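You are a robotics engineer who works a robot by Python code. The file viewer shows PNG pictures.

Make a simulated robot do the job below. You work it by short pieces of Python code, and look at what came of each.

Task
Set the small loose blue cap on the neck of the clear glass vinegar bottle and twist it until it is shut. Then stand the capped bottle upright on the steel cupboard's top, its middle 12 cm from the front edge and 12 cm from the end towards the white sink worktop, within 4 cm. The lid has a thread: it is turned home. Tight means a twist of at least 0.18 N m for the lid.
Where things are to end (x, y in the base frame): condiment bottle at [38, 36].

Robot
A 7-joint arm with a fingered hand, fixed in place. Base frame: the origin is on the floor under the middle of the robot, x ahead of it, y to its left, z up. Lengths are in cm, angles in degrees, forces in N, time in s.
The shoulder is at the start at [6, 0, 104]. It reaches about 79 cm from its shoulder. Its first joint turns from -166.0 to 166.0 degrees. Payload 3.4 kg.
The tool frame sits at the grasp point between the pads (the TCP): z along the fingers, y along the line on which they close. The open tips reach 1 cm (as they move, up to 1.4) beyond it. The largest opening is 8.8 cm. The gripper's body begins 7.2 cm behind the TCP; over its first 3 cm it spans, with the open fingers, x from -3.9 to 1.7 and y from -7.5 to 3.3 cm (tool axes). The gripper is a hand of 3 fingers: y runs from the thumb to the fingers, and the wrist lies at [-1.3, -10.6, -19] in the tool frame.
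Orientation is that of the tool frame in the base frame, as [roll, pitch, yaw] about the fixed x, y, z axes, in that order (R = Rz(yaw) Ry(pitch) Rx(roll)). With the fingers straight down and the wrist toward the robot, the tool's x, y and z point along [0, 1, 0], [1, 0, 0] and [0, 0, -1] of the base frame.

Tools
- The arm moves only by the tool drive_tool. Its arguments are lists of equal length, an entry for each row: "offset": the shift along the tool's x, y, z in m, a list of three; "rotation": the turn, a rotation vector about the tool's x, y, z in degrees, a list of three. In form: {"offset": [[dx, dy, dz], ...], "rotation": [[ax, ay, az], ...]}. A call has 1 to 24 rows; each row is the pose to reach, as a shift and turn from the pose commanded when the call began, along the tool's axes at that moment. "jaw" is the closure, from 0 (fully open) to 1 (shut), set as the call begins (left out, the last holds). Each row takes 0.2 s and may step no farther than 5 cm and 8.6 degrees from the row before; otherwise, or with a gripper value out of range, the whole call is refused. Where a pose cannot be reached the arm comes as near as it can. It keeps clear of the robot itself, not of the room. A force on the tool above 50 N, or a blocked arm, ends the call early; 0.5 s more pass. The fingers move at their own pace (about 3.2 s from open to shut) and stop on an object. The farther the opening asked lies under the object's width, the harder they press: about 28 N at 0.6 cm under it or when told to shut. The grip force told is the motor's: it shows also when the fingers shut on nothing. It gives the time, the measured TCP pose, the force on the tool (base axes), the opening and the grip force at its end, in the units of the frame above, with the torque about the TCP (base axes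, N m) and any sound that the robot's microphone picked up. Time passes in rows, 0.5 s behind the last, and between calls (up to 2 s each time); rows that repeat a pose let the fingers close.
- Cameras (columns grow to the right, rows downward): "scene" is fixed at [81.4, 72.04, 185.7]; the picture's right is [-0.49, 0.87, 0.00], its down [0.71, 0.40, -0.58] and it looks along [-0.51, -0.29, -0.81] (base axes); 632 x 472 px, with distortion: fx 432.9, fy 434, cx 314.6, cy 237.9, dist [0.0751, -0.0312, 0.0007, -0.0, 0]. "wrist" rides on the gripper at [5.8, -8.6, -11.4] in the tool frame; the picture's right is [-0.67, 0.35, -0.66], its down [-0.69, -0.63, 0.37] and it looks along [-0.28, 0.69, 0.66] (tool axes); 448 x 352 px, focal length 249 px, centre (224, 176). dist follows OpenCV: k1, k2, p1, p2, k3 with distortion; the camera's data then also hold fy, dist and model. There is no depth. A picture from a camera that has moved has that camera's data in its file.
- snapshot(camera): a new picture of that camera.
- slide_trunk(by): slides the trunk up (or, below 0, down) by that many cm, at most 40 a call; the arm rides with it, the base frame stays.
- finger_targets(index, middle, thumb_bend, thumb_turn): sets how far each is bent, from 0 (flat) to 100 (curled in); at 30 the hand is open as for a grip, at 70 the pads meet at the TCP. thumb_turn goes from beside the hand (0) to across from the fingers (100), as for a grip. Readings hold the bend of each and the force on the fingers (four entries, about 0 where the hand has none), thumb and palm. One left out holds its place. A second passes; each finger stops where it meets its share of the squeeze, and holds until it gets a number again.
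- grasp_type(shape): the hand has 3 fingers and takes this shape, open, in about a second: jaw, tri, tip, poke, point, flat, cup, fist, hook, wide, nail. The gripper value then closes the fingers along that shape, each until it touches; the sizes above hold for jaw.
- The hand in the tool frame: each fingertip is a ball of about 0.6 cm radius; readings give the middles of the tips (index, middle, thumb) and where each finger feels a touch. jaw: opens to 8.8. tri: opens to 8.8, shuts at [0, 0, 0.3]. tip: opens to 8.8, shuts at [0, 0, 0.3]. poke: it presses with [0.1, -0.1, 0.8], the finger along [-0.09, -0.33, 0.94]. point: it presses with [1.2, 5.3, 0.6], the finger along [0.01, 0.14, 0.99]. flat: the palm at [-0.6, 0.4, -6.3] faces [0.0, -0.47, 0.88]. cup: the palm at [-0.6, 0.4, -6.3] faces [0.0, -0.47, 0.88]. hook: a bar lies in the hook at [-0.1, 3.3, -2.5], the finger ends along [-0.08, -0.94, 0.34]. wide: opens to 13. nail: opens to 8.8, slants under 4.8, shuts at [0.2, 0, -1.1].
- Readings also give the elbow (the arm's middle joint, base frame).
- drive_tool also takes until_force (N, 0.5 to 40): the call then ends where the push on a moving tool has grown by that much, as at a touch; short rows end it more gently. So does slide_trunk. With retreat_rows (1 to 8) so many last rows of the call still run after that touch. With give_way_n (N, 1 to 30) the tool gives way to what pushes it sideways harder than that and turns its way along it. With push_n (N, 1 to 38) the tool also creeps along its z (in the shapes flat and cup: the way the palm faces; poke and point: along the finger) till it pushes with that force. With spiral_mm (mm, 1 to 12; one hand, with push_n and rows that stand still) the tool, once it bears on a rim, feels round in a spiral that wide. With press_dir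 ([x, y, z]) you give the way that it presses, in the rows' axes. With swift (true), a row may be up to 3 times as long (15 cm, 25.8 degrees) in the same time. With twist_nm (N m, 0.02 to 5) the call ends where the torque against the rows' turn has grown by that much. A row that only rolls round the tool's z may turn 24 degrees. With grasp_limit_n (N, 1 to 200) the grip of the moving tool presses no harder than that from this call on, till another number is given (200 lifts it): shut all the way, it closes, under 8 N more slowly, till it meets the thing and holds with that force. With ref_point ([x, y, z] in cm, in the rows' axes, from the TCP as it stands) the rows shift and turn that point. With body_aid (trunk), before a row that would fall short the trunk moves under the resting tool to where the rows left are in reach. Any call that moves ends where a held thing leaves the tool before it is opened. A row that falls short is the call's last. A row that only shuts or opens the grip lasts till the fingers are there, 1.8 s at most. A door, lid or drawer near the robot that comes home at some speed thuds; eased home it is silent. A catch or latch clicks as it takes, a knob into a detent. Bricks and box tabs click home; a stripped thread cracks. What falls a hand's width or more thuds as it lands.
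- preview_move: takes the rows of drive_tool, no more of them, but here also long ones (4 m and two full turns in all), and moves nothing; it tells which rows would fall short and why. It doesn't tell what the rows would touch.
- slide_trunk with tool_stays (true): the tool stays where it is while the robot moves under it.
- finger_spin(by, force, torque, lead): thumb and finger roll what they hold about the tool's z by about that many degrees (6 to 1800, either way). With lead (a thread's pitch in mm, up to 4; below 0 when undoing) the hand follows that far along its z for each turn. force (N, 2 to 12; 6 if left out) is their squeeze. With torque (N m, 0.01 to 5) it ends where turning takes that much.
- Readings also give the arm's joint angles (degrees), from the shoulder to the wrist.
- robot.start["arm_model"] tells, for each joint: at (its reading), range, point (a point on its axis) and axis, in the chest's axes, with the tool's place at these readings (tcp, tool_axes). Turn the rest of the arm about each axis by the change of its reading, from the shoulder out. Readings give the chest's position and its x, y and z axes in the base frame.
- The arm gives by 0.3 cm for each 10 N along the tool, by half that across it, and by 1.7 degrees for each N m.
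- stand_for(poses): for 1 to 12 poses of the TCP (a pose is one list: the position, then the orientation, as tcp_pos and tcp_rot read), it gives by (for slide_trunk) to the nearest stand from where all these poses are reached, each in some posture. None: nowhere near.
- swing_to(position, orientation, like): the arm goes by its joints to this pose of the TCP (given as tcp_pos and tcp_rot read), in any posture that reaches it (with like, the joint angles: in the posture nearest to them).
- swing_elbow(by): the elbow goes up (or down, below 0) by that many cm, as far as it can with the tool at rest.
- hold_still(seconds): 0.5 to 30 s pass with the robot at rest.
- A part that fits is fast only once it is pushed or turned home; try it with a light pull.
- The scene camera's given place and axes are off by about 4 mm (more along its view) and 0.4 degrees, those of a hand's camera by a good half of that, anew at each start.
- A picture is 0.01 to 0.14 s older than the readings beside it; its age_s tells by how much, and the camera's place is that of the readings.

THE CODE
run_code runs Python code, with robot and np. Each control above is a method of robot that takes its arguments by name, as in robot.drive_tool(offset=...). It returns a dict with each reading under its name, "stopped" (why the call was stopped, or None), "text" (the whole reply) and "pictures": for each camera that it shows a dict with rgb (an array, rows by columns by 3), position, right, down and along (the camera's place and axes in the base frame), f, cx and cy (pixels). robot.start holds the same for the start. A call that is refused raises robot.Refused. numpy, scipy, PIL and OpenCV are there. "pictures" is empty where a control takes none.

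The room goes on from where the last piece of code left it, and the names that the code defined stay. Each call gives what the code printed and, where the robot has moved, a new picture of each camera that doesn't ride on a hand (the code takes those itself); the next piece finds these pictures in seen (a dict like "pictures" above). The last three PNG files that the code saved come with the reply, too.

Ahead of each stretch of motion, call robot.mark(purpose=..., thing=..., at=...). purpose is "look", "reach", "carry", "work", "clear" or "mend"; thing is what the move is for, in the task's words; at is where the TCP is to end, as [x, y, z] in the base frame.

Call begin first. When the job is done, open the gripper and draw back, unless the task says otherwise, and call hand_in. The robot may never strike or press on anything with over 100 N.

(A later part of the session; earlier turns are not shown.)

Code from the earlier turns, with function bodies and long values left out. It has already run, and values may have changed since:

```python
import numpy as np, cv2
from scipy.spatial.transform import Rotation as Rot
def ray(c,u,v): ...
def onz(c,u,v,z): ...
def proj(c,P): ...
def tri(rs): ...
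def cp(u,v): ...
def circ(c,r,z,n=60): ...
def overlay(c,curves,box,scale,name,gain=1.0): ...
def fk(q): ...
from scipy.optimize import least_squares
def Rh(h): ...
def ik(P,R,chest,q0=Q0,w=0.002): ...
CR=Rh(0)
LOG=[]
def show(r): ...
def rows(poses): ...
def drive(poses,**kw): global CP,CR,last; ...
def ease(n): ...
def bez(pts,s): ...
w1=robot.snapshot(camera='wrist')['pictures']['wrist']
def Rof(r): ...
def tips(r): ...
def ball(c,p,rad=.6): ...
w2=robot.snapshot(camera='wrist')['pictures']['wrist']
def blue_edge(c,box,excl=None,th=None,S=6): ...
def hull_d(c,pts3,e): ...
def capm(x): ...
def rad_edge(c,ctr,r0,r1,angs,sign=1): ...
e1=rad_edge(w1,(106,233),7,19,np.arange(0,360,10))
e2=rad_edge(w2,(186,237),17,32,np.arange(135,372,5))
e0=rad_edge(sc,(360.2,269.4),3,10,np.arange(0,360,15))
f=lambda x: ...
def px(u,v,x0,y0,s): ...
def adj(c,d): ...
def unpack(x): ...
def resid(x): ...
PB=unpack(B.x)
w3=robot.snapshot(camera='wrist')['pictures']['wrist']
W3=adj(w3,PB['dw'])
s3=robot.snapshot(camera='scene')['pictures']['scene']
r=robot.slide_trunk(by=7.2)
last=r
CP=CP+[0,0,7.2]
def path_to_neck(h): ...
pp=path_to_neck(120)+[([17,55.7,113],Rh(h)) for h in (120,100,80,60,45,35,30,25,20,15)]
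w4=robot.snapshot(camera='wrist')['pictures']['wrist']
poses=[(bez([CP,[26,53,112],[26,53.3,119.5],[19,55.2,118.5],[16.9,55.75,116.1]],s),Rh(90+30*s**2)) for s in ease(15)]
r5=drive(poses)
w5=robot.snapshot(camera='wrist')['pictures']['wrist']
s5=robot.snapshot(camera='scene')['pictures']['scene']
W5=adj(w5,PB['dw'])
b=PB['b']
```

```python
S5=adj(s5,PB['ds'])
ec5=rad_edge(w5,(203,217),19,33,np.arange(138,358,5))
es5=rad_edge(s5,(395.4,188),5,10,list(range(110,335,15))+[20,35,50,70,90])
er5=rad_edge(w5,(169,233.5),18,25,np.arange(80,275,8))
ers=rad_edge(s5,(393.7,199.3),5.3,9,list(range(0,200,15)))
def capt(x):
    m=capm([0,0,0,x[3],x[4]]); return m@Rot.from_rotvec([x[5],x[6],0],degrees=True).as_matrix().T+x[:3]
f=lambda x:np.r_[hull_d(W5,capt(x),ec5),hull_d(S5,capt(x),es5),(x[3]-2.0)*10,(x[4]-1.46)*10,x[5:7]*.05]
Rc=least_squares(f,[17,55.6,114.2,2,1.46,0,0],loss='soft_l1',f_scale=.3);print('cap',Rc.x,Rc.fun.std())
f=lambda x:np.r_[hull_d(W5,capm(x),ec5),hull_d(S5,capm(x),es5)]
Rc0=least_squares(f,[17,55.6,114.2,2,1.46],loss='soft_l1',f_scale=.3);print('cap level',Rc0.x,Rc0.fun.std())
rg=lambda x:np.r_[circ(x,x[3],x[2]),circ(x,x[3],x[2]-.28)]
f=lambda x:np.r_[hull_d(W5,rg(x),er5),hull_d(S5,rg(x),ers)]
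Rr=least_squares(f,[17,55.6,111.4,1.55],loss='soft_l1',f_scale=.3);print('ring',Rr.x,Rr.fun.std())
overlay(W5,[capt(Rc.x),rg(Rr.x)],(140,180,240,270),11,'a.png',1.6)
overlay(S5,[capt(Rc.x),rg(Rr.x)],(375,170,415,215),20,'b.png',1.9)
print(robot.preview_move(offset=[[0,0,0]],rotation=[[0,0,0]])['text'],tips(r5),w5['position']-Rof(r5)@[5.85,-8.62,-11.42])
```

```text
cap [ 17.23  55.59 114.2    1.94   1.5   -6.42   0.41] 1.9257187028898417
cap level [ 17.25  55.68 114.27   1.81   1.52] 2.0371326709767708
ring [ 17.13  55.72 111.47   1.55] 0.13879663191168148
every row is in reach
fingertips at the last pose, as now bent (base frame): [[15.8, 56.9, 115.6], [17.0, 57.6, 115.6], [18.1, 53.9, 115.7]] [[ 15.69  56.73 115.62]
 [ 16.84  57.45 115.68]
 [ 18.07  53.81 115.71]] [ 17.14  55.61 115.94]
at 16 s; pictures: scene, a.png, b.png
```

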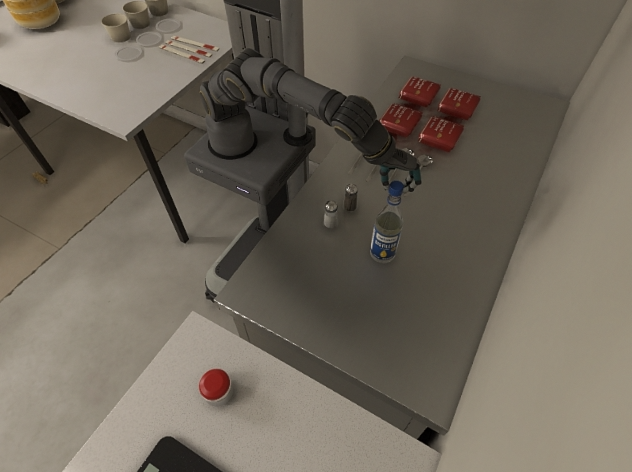

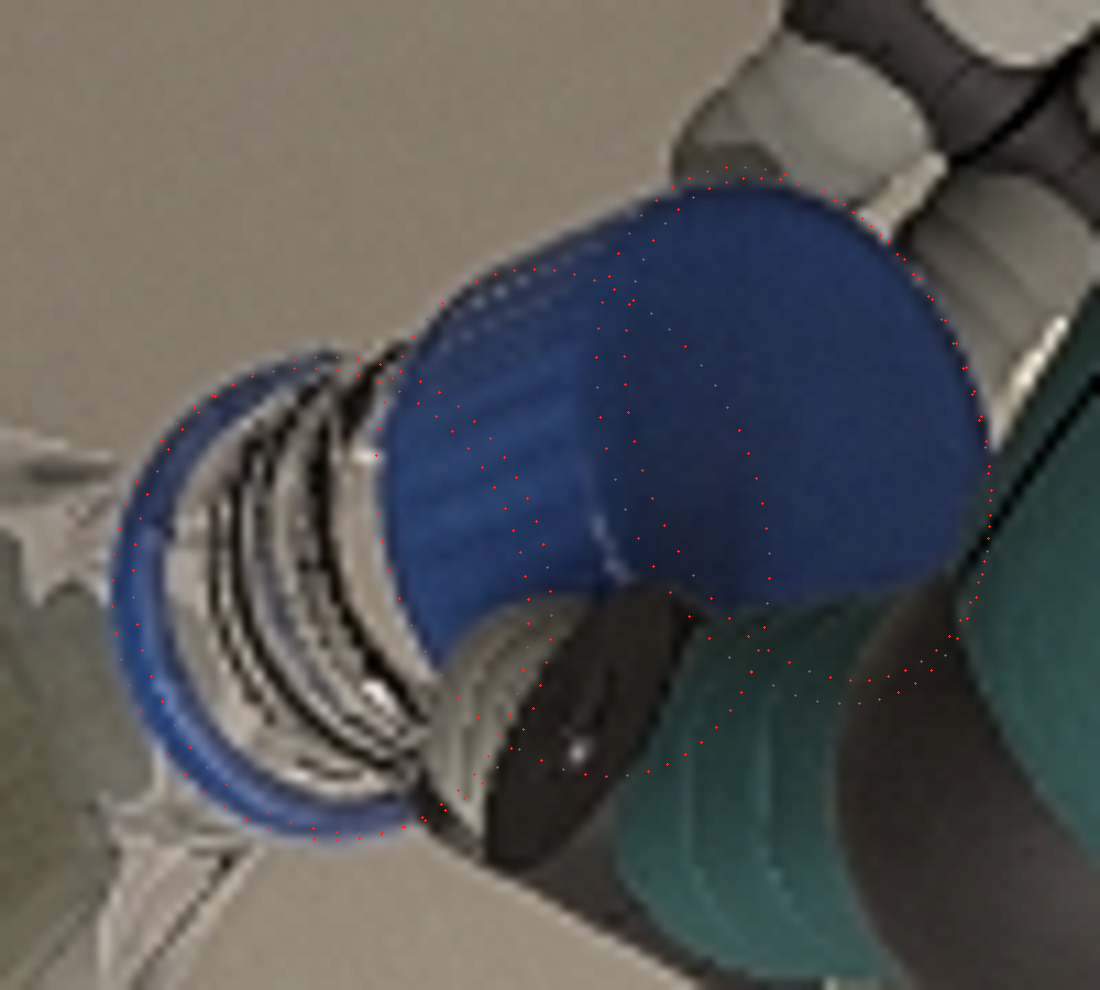

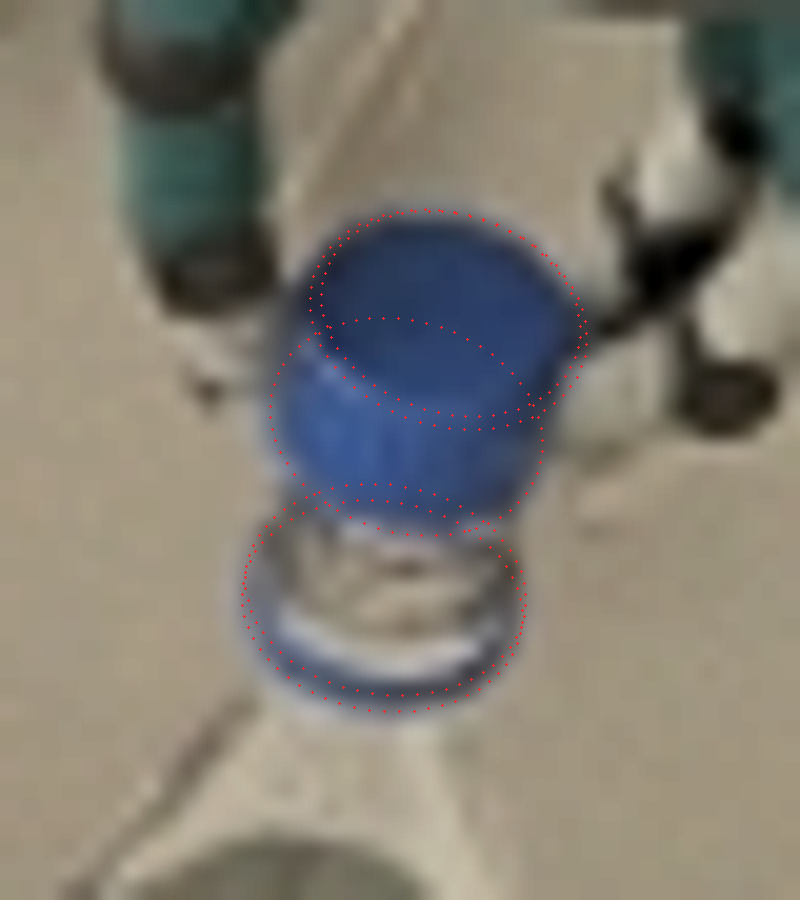

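```python
ec4=rad_edge(w4,(203,217),19,33,np.arange(138,358,4))
def shp(h,r,ch): return np.r_[circ([0,0],r,0),circ([0,0],r,h-ch),circ([0,0],r-ch*.3,h-ch*.3),circ([0,0],r-ch,h)]
def place(m,x,t=(0,0)): return m@Rot.from_rotvec([t[0],t[1],0],degrees=True).as_matrix().T+x
W2=adj(w2,PB['dw']);W1=adj(w1,PB['dw'])
def f(x,lev=.02):
    m=shp(*x[3:6]);a=place(m,x[:3],x[6:8]);b_=place(m,x[8:11])
    return np.r_[hull_d(W5,a,ec4),hull_d(W5,a,ec5),hull_d(S5,a,es5),hull_d(W2,b_,e2),hull_d(W1,b_,e1),hull_d(S5,b_,e0),x[6:8]*lev]
for lev in (.02,10):
    R_=least_squares(f,[17.2,55.6,114.2,2,1.47,.15,0,0,24.94,53.1,89.6],loss='cauchy',f_scale=.25,args=(lev,));print(R_.x,np.median(abs(R_.fun)),R_.cost)
    if lev<1: xx=R_.x
a=place(shp(*R_.x[3:6]),R_.x[:3],R_.x[6:8])
overlay(W5,[a,rg(Rr.x)],(140,180,240,270),11,'a.png',1.6)
overlay(S5,[a,rg(Rr.x)],(375,170,415,215),20,'b.png',1.9)
```

```text
[ 17.26  55.64 114.3    1.91   1.54   0.35  -2.63   1.43  24.97  53.08
  89.74] 0.14530684117224268 7.454317003045828
[ 17.27  55.69 114.28   1.88   1.54   0.31  -0.     0.    24.96  53.07
  89.76] 0.17826752516468503 7.9629733119070485
at 16 s; pictures: a.png, b.png
```

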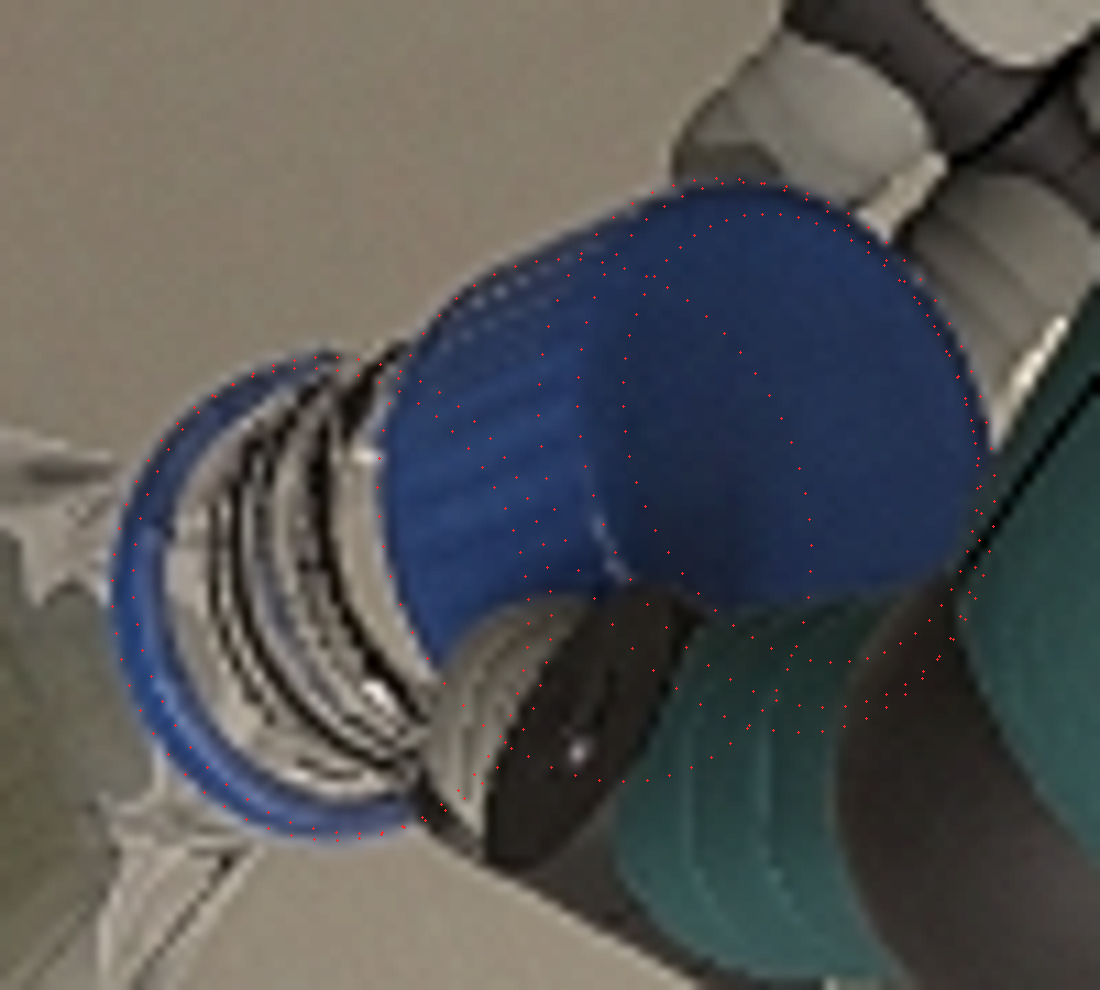

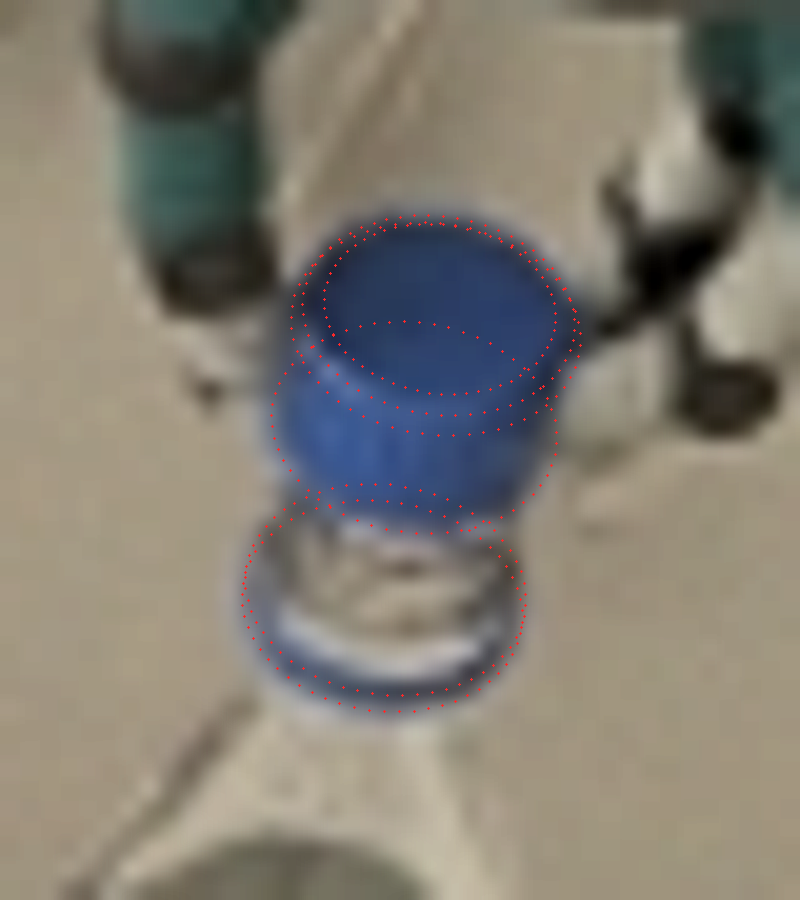

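```python
P0=CP.copy();OFF=np.array([17.1,55.62,115.93])-P0
poses=[(P0+[-.13*min(1,i/2),.06*min(1,i/2),-dz],CR) for i,dz in enumerate([.35,.7,1.0,1.2,1.4,1.55,1.7,1.85,2.0,2.15,2.3,2.45,2.6],1)]
r6=drive(poses,until_force=3)
def look(tag=''):
    w=robot.snapshot(camera='wrist')['pictures']['wrist'];s=robot.snapshot(camera='scene')['pictures']['scene']
    W=adj(w,PB['dw']);S=adj(s,PB['ds'])
    overlay(W,[circ([17.13,55.72],1.55,111.2,30)],(50,150,280,320),5,'a.png',1.6)
    overlay(S,[circ([17.13,55.72],1.55,111.2,20),circ([17.1,55.7],3.3,90,30)],(355,165,435,275),9,'b.png',1.9)
    return W,S
W6,S6=look()
print(robot.preview_move(offset=[[0,0,0]],rotation=[[0,0,0]])['text'],tips(r6))
```

```text
time: 19.3
tcp_pos: [16.9, 55.66, 113.56]
tcp_rot: [-180.0, 0.0, -150.2]
contact_force: [-0.2, -0.8, 3.0]
moment: [0.0, 0.0, 0.01]
gripper_width: 2.25
grasp_force: 14.1
shape: jaw
bend: [60.0, 61.0, 58.0, 100.0]
finger forces: [7.7, 6.0, 0.1, 0.0, 13.9, 0.1]
fingertips: [[0.54, 1.69, 0.3], [-0.94, 1.64, 0.3], [-0.05, -2.03, 0.25]]
touch: [[0.46, 1.4, 0.26], [-0.73, 1.32, 0.28], [-0.02, -1.59, 0.2]]
joint angles: [-57.5, 40.4, 24.3, 51.8, 11.8, 64.3, -49.6]
elbow: [15.39, 17.03, 129.22]
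joints allow a turn about the tool's z of: [110.0, -20.0]
trunk travel left (down, up): [-58.5, 0.5]
chest position: [-0.13, 0.08, 111.26]
chest axes: [[1.0, 0.0, 0.0006], [0.0, 1.0, -0.0011], [-0.0006, 0.0011, 1.0]]
every row is in reach
fingertips at the last pose, as now bent (base frame): [[15.6, 57.0, 113.0], [16.9, 57.6, 113.0], [17.9, 54.0, 113.0]] [[ 15.59  56.86 113.26]
 [ 16.9   57.55 113.26]
 [ 17.95  53.92 113.31]]
at 19 s; pictures: scene, a.png, b.png
```

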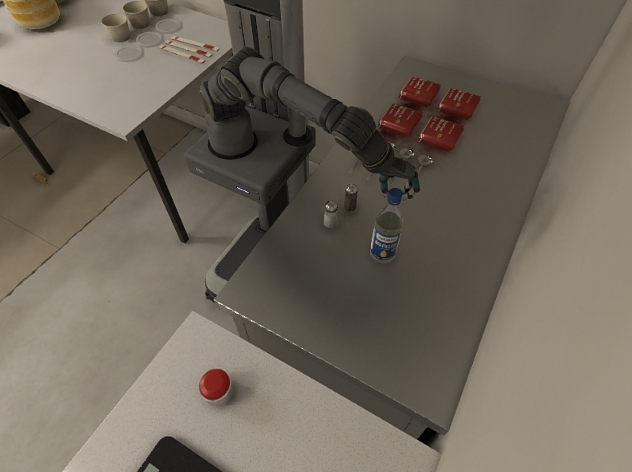

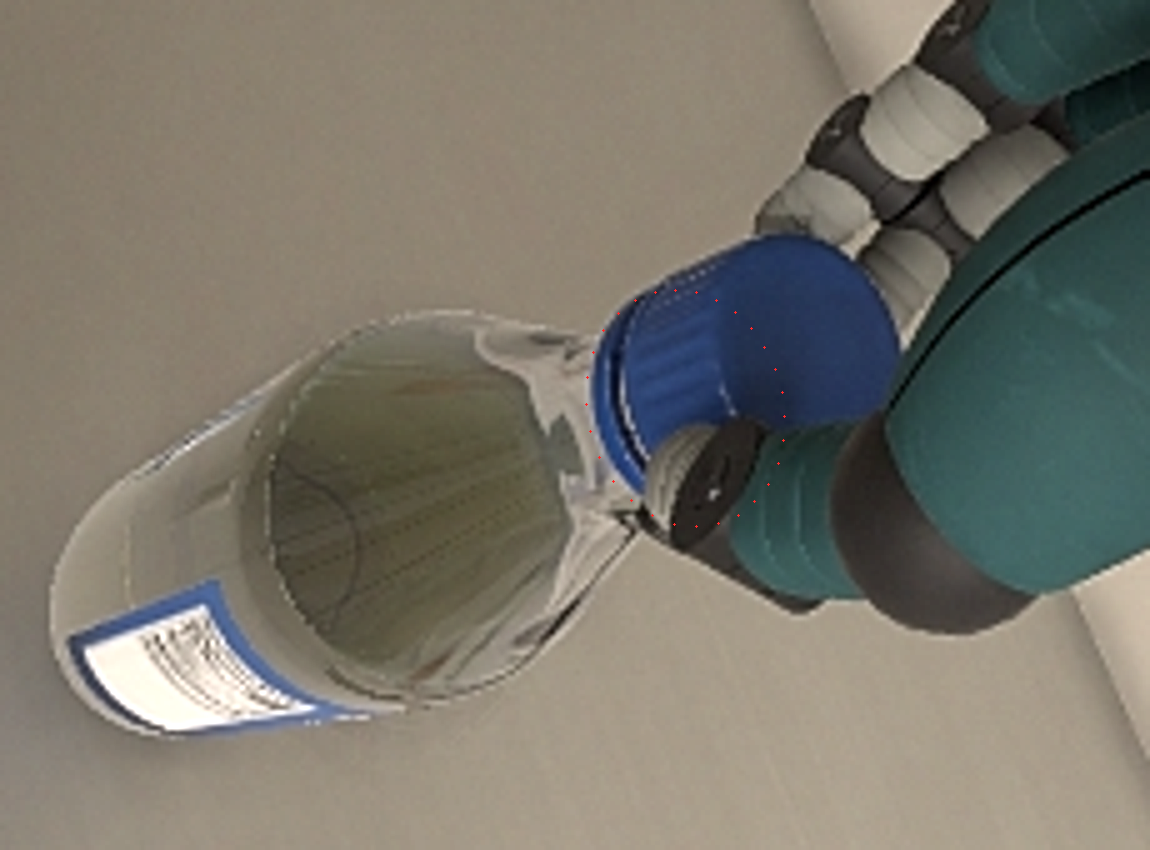

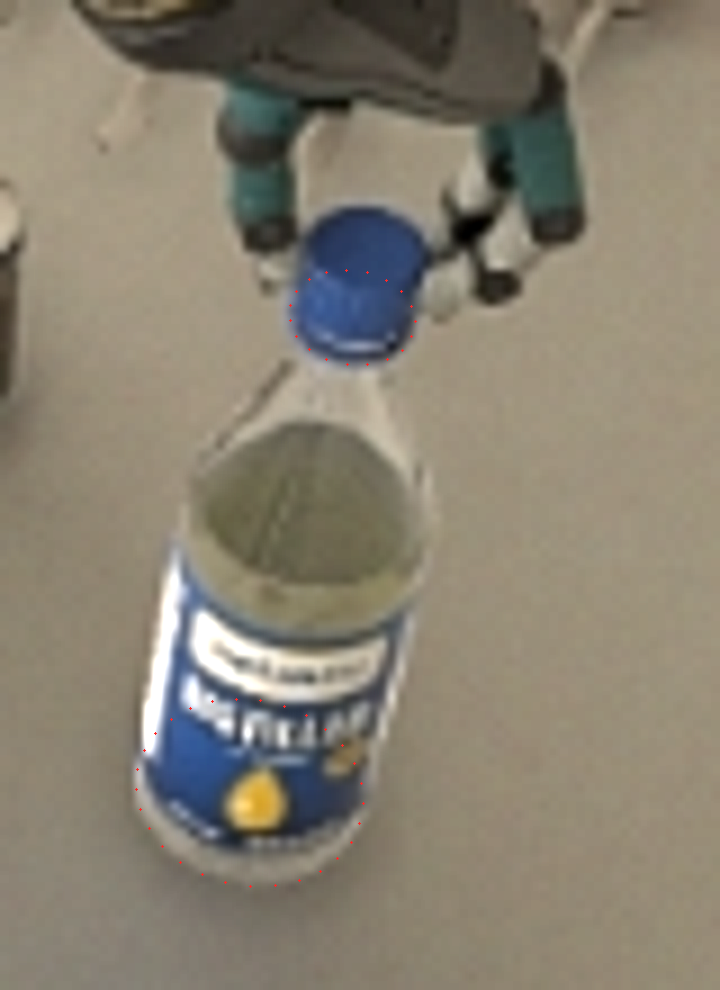

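```python
REF=[-0.14,-0.03,0]
def turn(angs,**kw):
    global last
    r=robot.drive_tool(offset=[[0,0,0]]*len(angs),rotation=[[0,0,float(a)] for a in angs],ref_point=REF,**kw)
    last=r;LOG.append(r);print(r['text']);return r
robot.mark(purpose='work',thing='small loose blue cap',at=[17.0,55.7,113.3])
r7=turn(100*ease(10),push_n=5,twist_nm=0.15)
W7,S7=look()
```

```text
time: 21.8
tcp_pos: [17.01, 55.79, 113.4]
tcp_rot: [179.8, -0.2, 110.2]
contact_force: [0.0, -0.3, 3.2]
moment: [0.0, -0.02, 0.04]
gripper_width: 2.29
grasp_force: 14.6
shape: jaw
bend: [60.0, 60.0, 58.0, 100.0]
finger forces: [9.1, 5.5, 0.0, 0.0, 14.1, 0.0]
fingertips: [[0.54, 1.69, 0.3], [-0.95, 1.77, 0.25], [-0.08, -2.03, 0.22]]
touch: [[0.39, 1.43, 0.33], [-0.85, 1.3, 0.3], [0.05, -1.64, 0.19]]
joint angles: [-95.4, 42.1, -15.2, 47.7, -23.9, 75.5, 68.2]
elbow: [5.28, 19.91, 128.64]
joints allow a turn about the tool's z of: [10.0, -110.0]
trunk travel left (down, up): [-58.5, 0.5]
chest position: [-0.16, 0.09, 111.26]
chest axes: [[1.0, 0.0, 0.0009], [0.0, 1.0, -0.0012], [-0.0009, 0.0012, 1.0]]
at 22 s; pictures: scene, a.png, b.png
```

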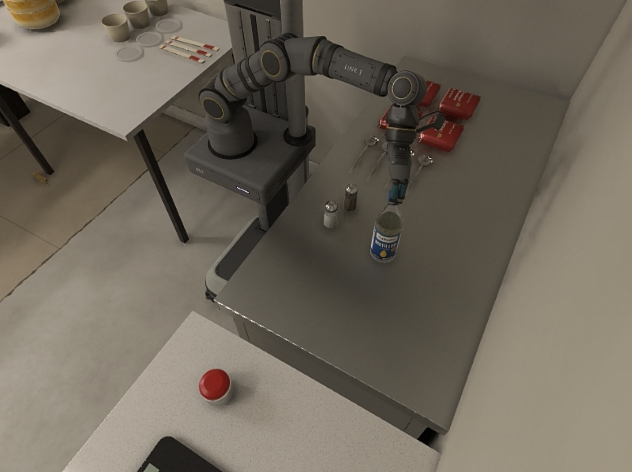

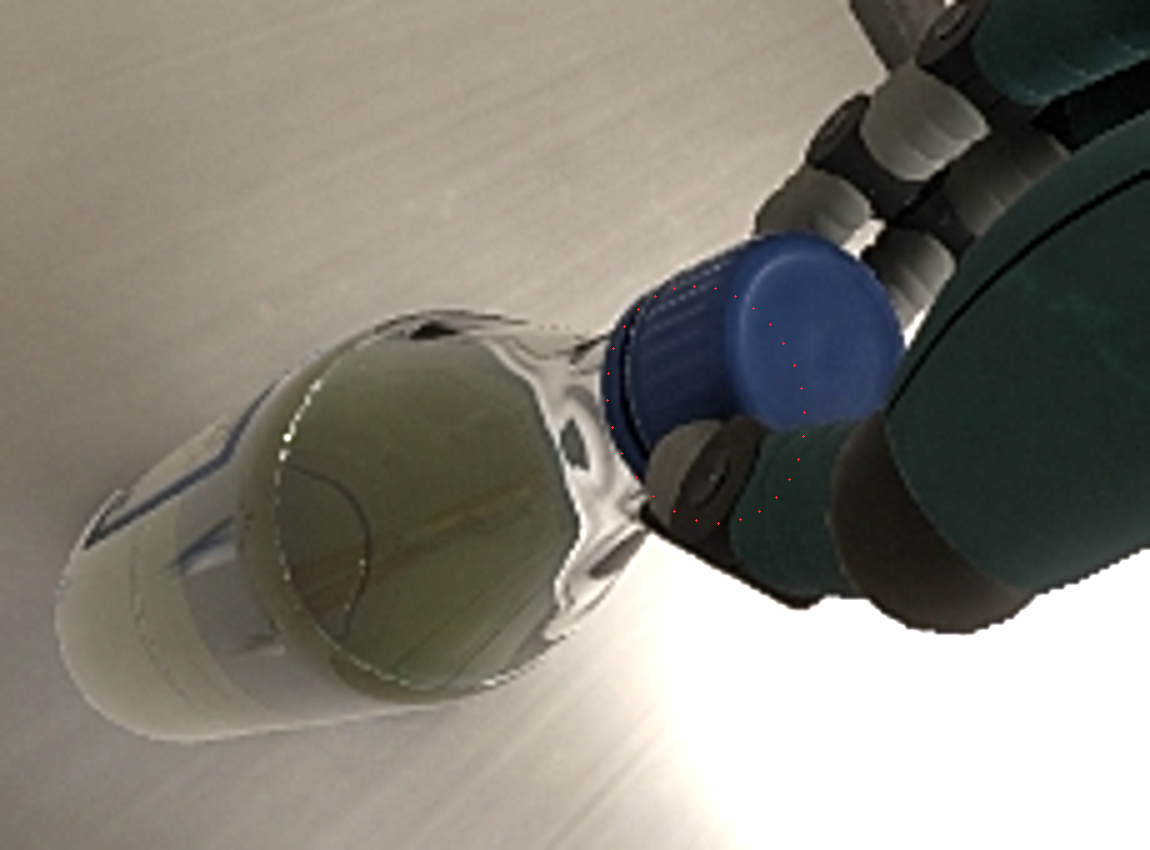

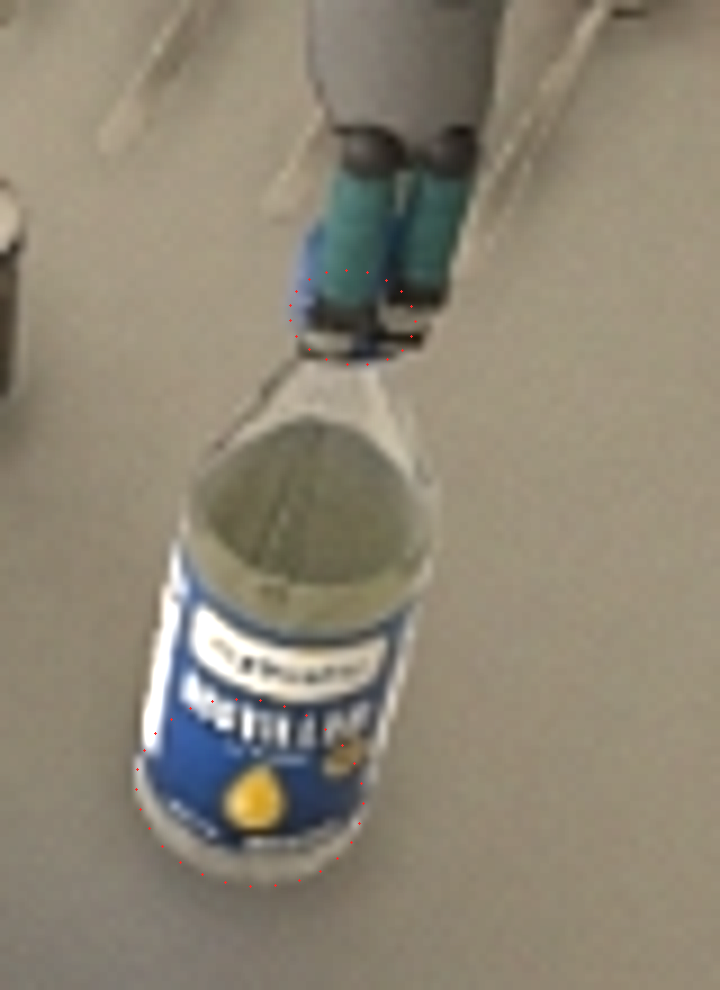

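```python
def brief(r): print(' | '.join(l for l in r['text'].split('\n') if not l.startswith(('shape','bend','elbow','trunk','chest','joint a','fingertips'))))
def still(n=1,**kw):
    global last
    r=robot.drive_tool(offset=[[0,0,0]]*n,rotation=[[0,0,0]]*n,**kw);last=r;LOG.append(r);brief(r);return r
def turn(angs,dz=0,**kw):
    global last
    r=robot.drive_tool(offset=[[0,0,float(dz/100*a/angs[-1])] for a in angs],rotation=[[0,0,float(a)] for a in angs],ref_point=REF,**kw)
    last=r;LOG.append(r);brief(r);return r
r=still(jaw=0.53)
assert r['gripper_width']>3.5
r=turn(-100*ease(8))
assert not r['stopped']
r=still(jaw=1.0,grasp_limit_n=20)
r8=turn(100*ease(10),push_n=8,twist_nm=0.15)
W8,S8=look()
```

```text
time: 23.2 | tcp_pos: [16.99, 55.95, 113.23] | tcp_rot: [179.7, -0.1, 110.1] | contact_force: [0.4, -0.2, -0.1] | mean force: [0.55, -0.29, 1.35] | moment: [0.01, -0.02, -0.01] | gripper_width: 4.09 | grasp_force: 0.1 | finger forces: [0.1, 0.1, 0.0, 0.0, 0.1, 0.1] | joints allow a turn about the tool's z of: [10.0, -110.0]
time: 25.3 | tcp_pos: [16.94, 55.83, 113.19] | tcp_rot: [179.7, 0.0, -149.8] | contact_force: [0.5, -0.5, 0.3] | moment: [0.01, 0.01, 0.01] | gripper_width: 4.1 | grasp_force: 0.0 | finger forces: [0.0, 0.0, 0.0, 0.0, 0.0, 0.0] | joints allow a turn about the tool's z of: [110.0, -10.0]
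time: 26.9 | tcp_pos: [16.93, 55.81, 113.2] | tcp_rot: [179.8, -0.1, -149.9] | contact_force: [-1.5, -0.4, 0.2] | mean force: [-0.01, 0.0, 0.25] | moment: [0.0, 0.02, 0.04] | gripper_width: 2.15 | grasp_force: 20.4 | finger forces: [11.9, 6.7, 0.1, 0.0, 18.4, 0.1] | touch: [[0.25, 1.48, 0.31], [-0.85, 1.34, 0.28], [0.07, -1.63, 0.23]] | joints allow a turn about the tool's z of: [110.0, -10.0]
time: 29.3 | tcp_pos: [17.06, 55.8, 112.84] | tcp_rot: [179.9, -0.2, 110.5] | contact_force: [-1.1, -0.2, 8.8] | moment: [-0.01, 0.02, 0.0] | gripper_width: 2.14 | grasp_force: 20.6 | finger forces: [12.3, 8.0, 0.0, 0.0, 20.1, 0.1] | touch: [[0.31, 1.44, 0.32], [-0.77, 1.28, 0.29], [-0.03, -1.62, 0.23]] | joints allow a turn about the tool's z of: [10.0, -110.0]
at 29 s; pictures: scene, a.png, b.png
```

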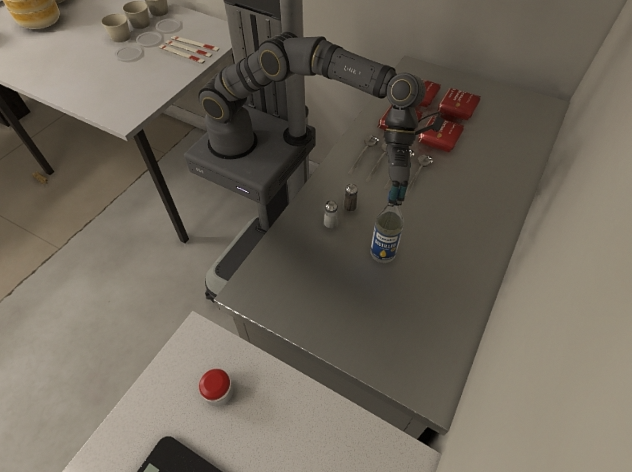

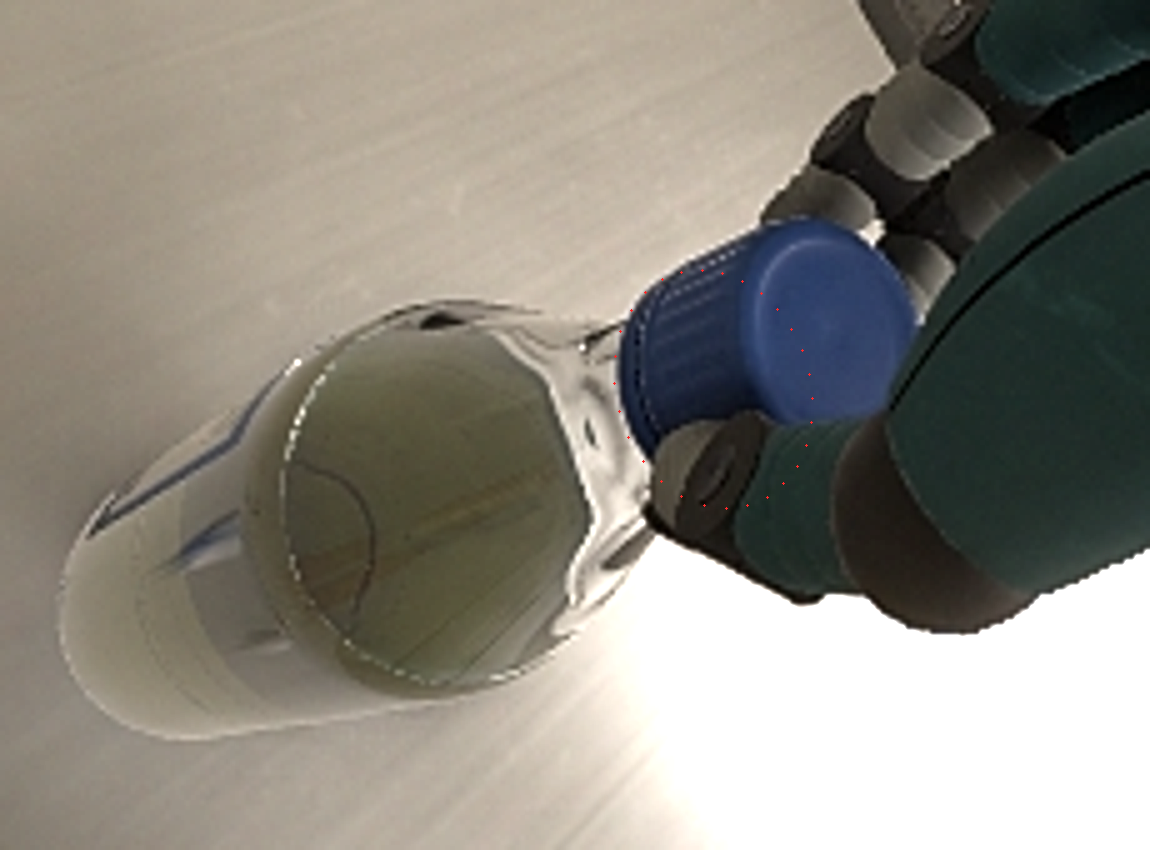

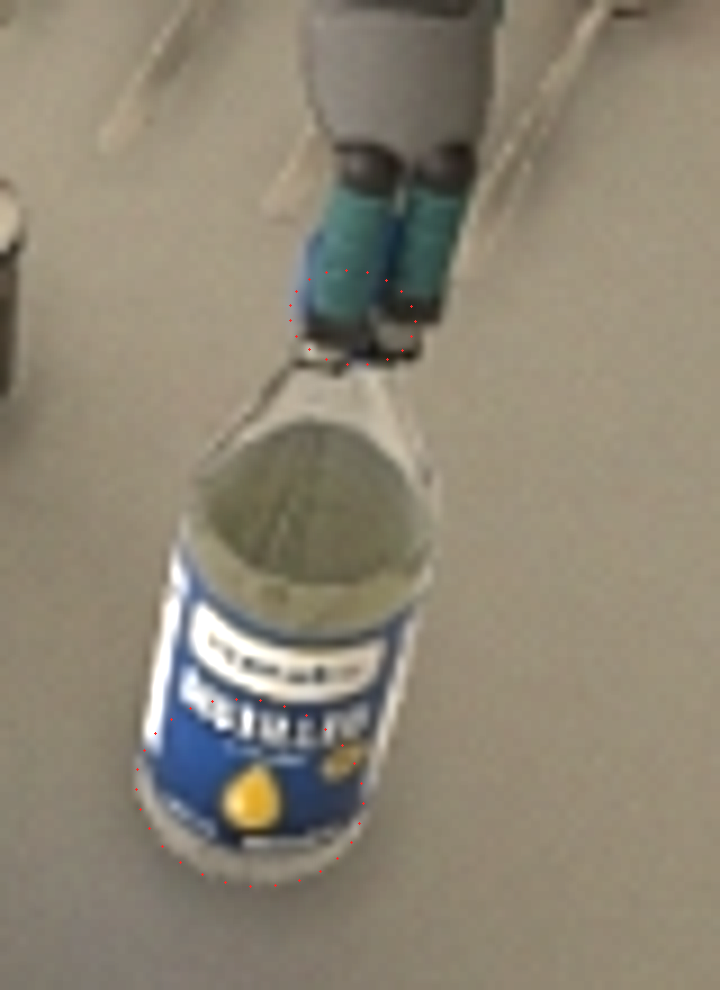

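```python
def rewind(ang,up):
    global last
    angs=[0]*4+list(-ang*ease(max(5,int(ang/12.5))))
    dz=[min(1,(i+1)/2)*up for i in range(len(angs))]
    r=robot.drive_tool(offset=[[0,0,-d/100] for d in dz],rotation=[[0,0,float(a)] for a in angs],ref_point=REF,jaw=0.53)
    last=r;LOG.append(r);brief(r);return r
r=rewind(100,0.6)
assert not r['stopped']
W9a,S9a=look()
r=still(jaw=1.0,grasp_limit_n=200)
r9=turn([2,6]+list(np.linspace(12,100,16)),push_n=17,twist_nm=0.25)
print(r9['stopped'])
W9,S9=look()
overlay(W9a,[],(140,170,260,280),8,'c.png',1.6)
```

```text
time: 32.3 | tcp_pos: [17.12, 55.73, 112.99] | tcp_rot: [179.8, -0.1, -149.6] | contact_force: [-0.2, -0.2, 0.7] | moment: [-0.03, 0.02, 0.0] | gripper_width: 4.13 | grasp_force: 0.1 | finger forces: [0.0, 0.0, 0.0, 0.1, 0.0, 0.1] | joints allow a turn about the tool's z of: [110.0, -10.0]
time: 33.8 | tcp_pos: [17.13, 55.74, 112.96] | tcp_rot: [180.0, 0.0, -149.9] | contact_force: [-0.3, 0.4, -0.3] | mean force: [-0.28, -0.01, -0.15] | moment: [0.0, -0.01, 0.03] | gripper_width: 2.05 | grasp_force: 19.2 | finger forces: [13.0, 8.1, 0.0, 0.0, 20.4, 0.1] | touch: [[0.5, 1.55, 0.29], [-0.77, 1.34, 0.37], [0.02, -1.53, 0.19]] | joints allow a turn about the tool's z of: [110.0, -10.0]
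time: 38.1 | tcp_pos: [17.2, 55.73, 112.49] | tcp_rot: [179.6, -0.4, 110.3] | contact_force: [0.8, -0.5, 17.5] | moment: [-0.11, 0.06, 0.13] | gripper_width: 2.21 | grasp_force: 28.3 | finger forces: [21.5, 13.7, 0.0, 0.1, 30.3, 0.1] | touch: [[-0.05, 1.17, 0.17], [-0.91, 1.49, 0.27], [-0.6, -1.57, 0.15]] | joints allow a turn about the tool's z of: [10.0, -120.0]
None
at 38 s; pictures: scene, a.png, b.png, c.png
```

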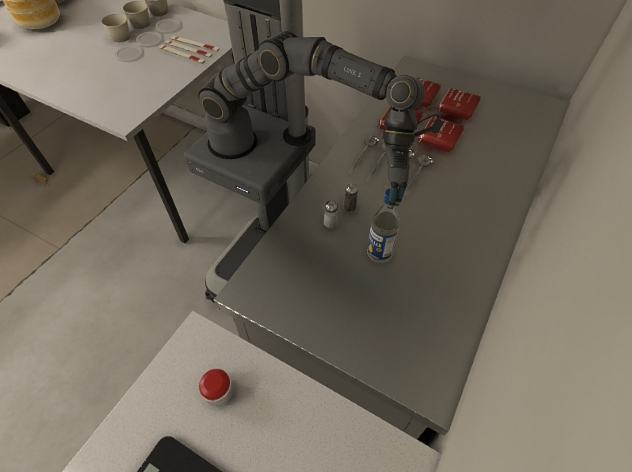

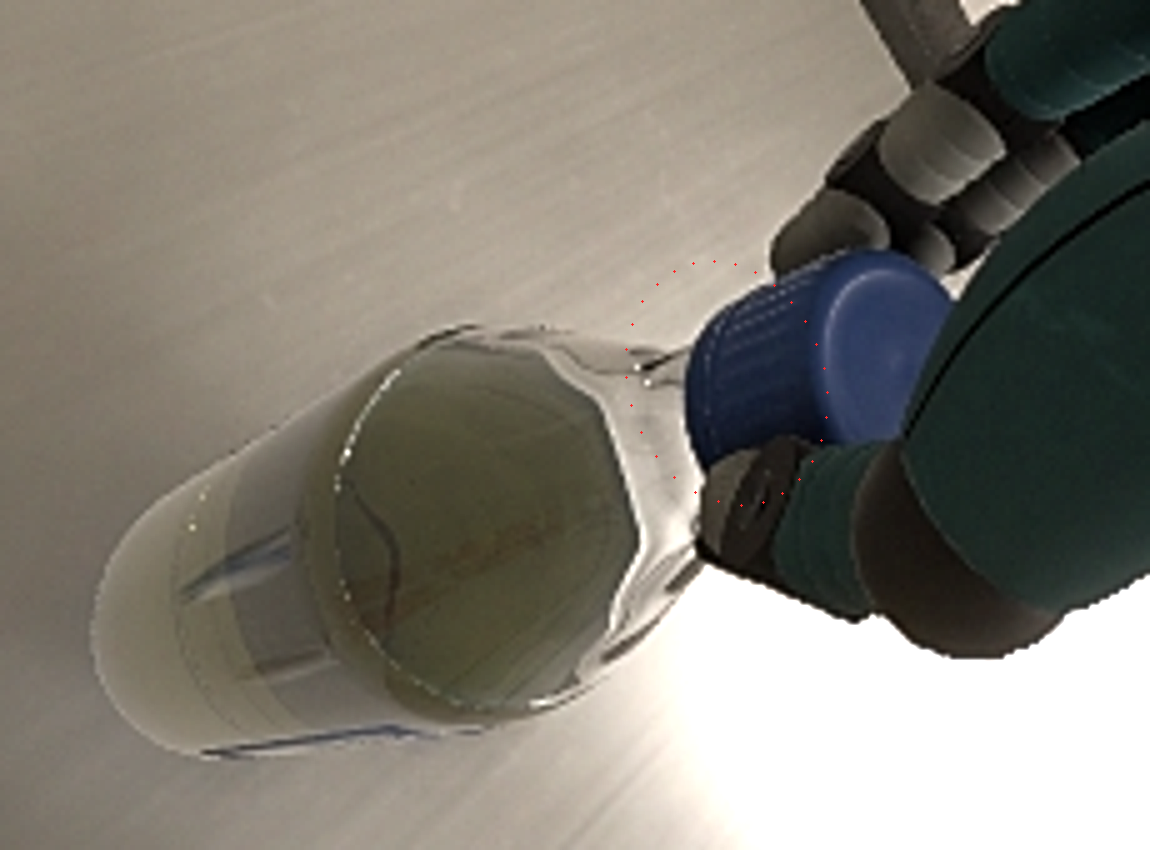

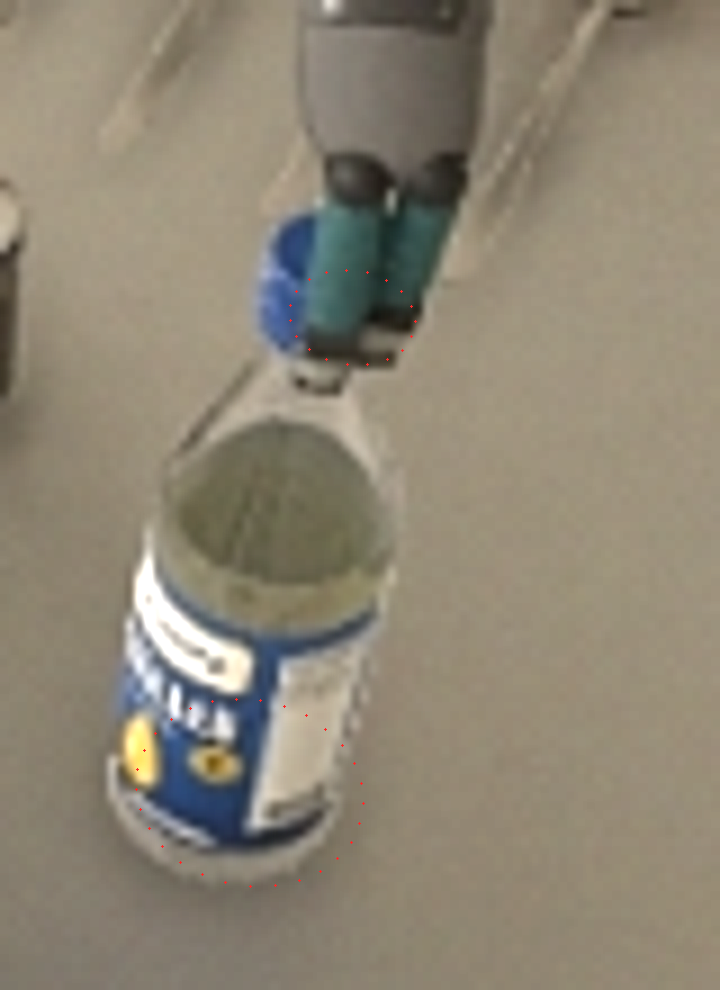

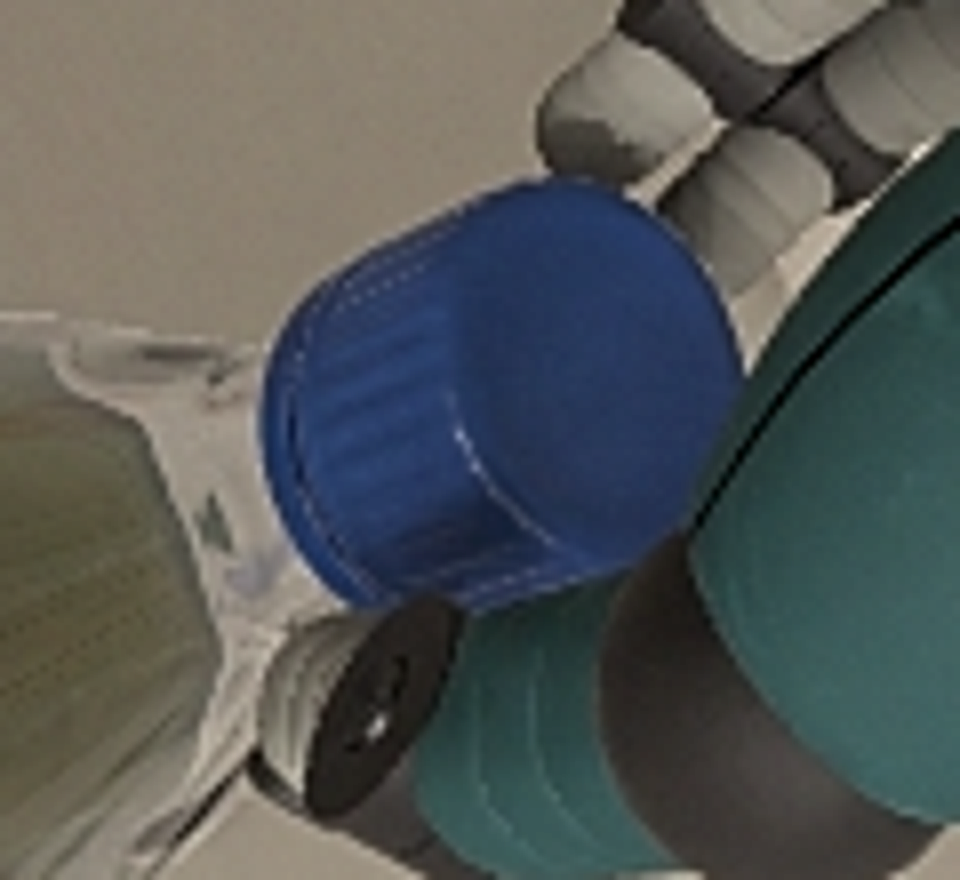

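```python
for r in LOG[-4:]: print(r['text'],'\n')
print(r.keys())
W10,S10=look()
overlay(W10,[ball(W10,p) for p in tips(r9)],(120,110,340,320),5,'a.png',2.2)
overlay(W8,[ball(W8,p) for p in tips(r8)],(120,110,340,320),5,'c.png',2.2)
```

```text
time: 29.3
tcp_pos: [17.06, 55.8, 112.84]
tcp_rot: [179.9, -0.2, 110.5]
contact_force: [-1.1, -0.2, 8.8]
moment: [-0.01, 0.02, 0.0]
gripper_width: 2.14
grasp_force: 20.6
shape: jaw
bend: [60.0, 61.0, 57.0, 100.0]
finger forces: [12.3, 8.0, 0.0, 0.0, 20.1, 0.1]
fingertips: [[0.49, 1.7, 0.29], [-0.97, 1.6, 0.26], [0.05, -1.83, 0.19]]
touch: [[0.31, 1.44, 0.32], [-0.77, 1.28, 0.29], [-0.03, -1.62, 0.23]]
joint angles: [-94.8, 41.8, -13.9, 48.9, -25.0, 74.5, 68.8]
elbow: [5.38, 19.74, 128.43]
joints allow a turn about the tool's z of: [10.0, -110.0]
trunk travel left (down, up): [-58.5, 0.5]
chest position: [-0.19, 0.1, 111.2]
chest axes: [[1.0, 0.0, 0.0011], [0.0, 1.0, -0.0008], [-0.0011, 0.0008, 1.0]] 

time: 32.3
tcp_pos: [17.12, 55.73, 112.99]
tcp_rot: [179.8, -0.1, -149.6]
contact_force: [-0.2, -0.2, 0.7]
moment: [-0.03, 0.02, 0.0]
gripper_width: 4.13
grasp_force: 0.1
shape: jaw
bend: [51.0, 51.0, 51.0, 100.0]
finger forces: [0.0, 0.0, 0.0, 0.1, 0.0, 0.1]
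fingertips: [[0.52, 2.69, 0.43], [-0.92, 2.65, 0.43], [0.04, -2.77, 0.21]]
joint angles: [-55.2, 41.0, 28.3, 52.8, 9.4, 63.5, -49.5]
elbow: [15.72, 16.62, 129.22]
joints allow a turn about the tool's z of: [110.0, -10.0]
trunk travel left (down, up): [-58.5, 0.5]
chest position: [-0.05, 0.06, 111.19]
chest axes: [[1.0, -0.0001, 0.0005], [0.0001, 1.0, -0.0015], [-0.0005, 0.0015, 1.0]] 

time: 33.8
tcp_pos: [17.13, 55.74, 112.96]
tcp_rot: [180.0, 0.0, -149.9]
contact_force: [-0.3, 0.4, -0.3]
mean force: [-0.28, -0.01, -0.15]
moment: [0.0, -0.01, 0.03]
gripper_width: 2.05
grasp_force: 19.2
shape: jaw
bend: [60.0, 60.0, 58.0, 100.0]
finger forces: [13.0, 8.1, 0.0, 0.0, 20.4, 0.1]
fingertips: [[0.7, 1.74, 0.33], [-0.89, 1.65, 0.33], [-0.09, -1.86, 0.27]]
touch: [[0.5, 1.55, 0.29], [-0.77, 1.34, 0.37], [0.02, -1.53, 0.19]]
joint angles: [-55.2, 40.9, 28.2, 53.0, 9.3, 63.3, -49.4]
elbow: [15.72, 16.62, 129.22]
joints allow a turn about the tool's z of: [110.0, -10.0]
trunk travel left (down, up): [-58.5, 0.5]
chest position: [-0.05, 0.08, 111.19]
chest axes: [[1.0, 0.0, 0.0006], [0.0, 1.0, -0.0016], [-0.0006, 0.0016, 1.0]] 

time: 38.1
tcp_pos: [17.2, 55.73, 112.49]
tcp_rot: [179.6, -0.4, 110.3]
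contact_force: [0.8, -0.5, 17.5]
moment: [-0.11, 0.06, 0.13]
gripper_width: 2.21
grasp_force: 28.3
shape: jaw
bend: [63.0, 59.0, 60.0, 100.0]
finger forces: [21.5, 13.7, 0.0, 0.1, 30.3, 0.1]
fingertips: [[0.19, 1.38, 0.24], [-0.88, 1.9, 0.35], [-0.57, -1.86, 0.03]]
touch: [[-0.05, 1.17, 0.17], [-0.91, 1.49, 0.27], [-0.6, -1.57, 0.15]]
joint angles: [-94.7, 41.4, -13.6, 50.5, -25.6, 73.5, 69.6]
elbow: [5.28, 19.69, 128.65]
joints allow a turn about the tool's z of: [10.0, -120.0]
trunk travel left (down, up): [-58.5, 0.5]
chest position: [-0.15, 0.02, 111.25]
chest axes: [[1.0, 0.0, 0.0012], [0.0, 1.0, -0.0001], [-0.0012, 0.0001, 1.0]] 

dict_keys(['stopped', 'text', 'time', 'tcp_pos', 'tcp_rot', 'contact_force', 'moment', 'gripper_width', 'grasp_force', 'shape', 'bend', 'finger forces', 'fingertips', 'touch', 'joint angles', 'elbow', "joints allow a turn about the tool's z of", 'trunk travel left (down, up)', 'chest position', 'chest axes', 'pictures'])
at 38 s; pictures: b.png, a.png, c.png
```

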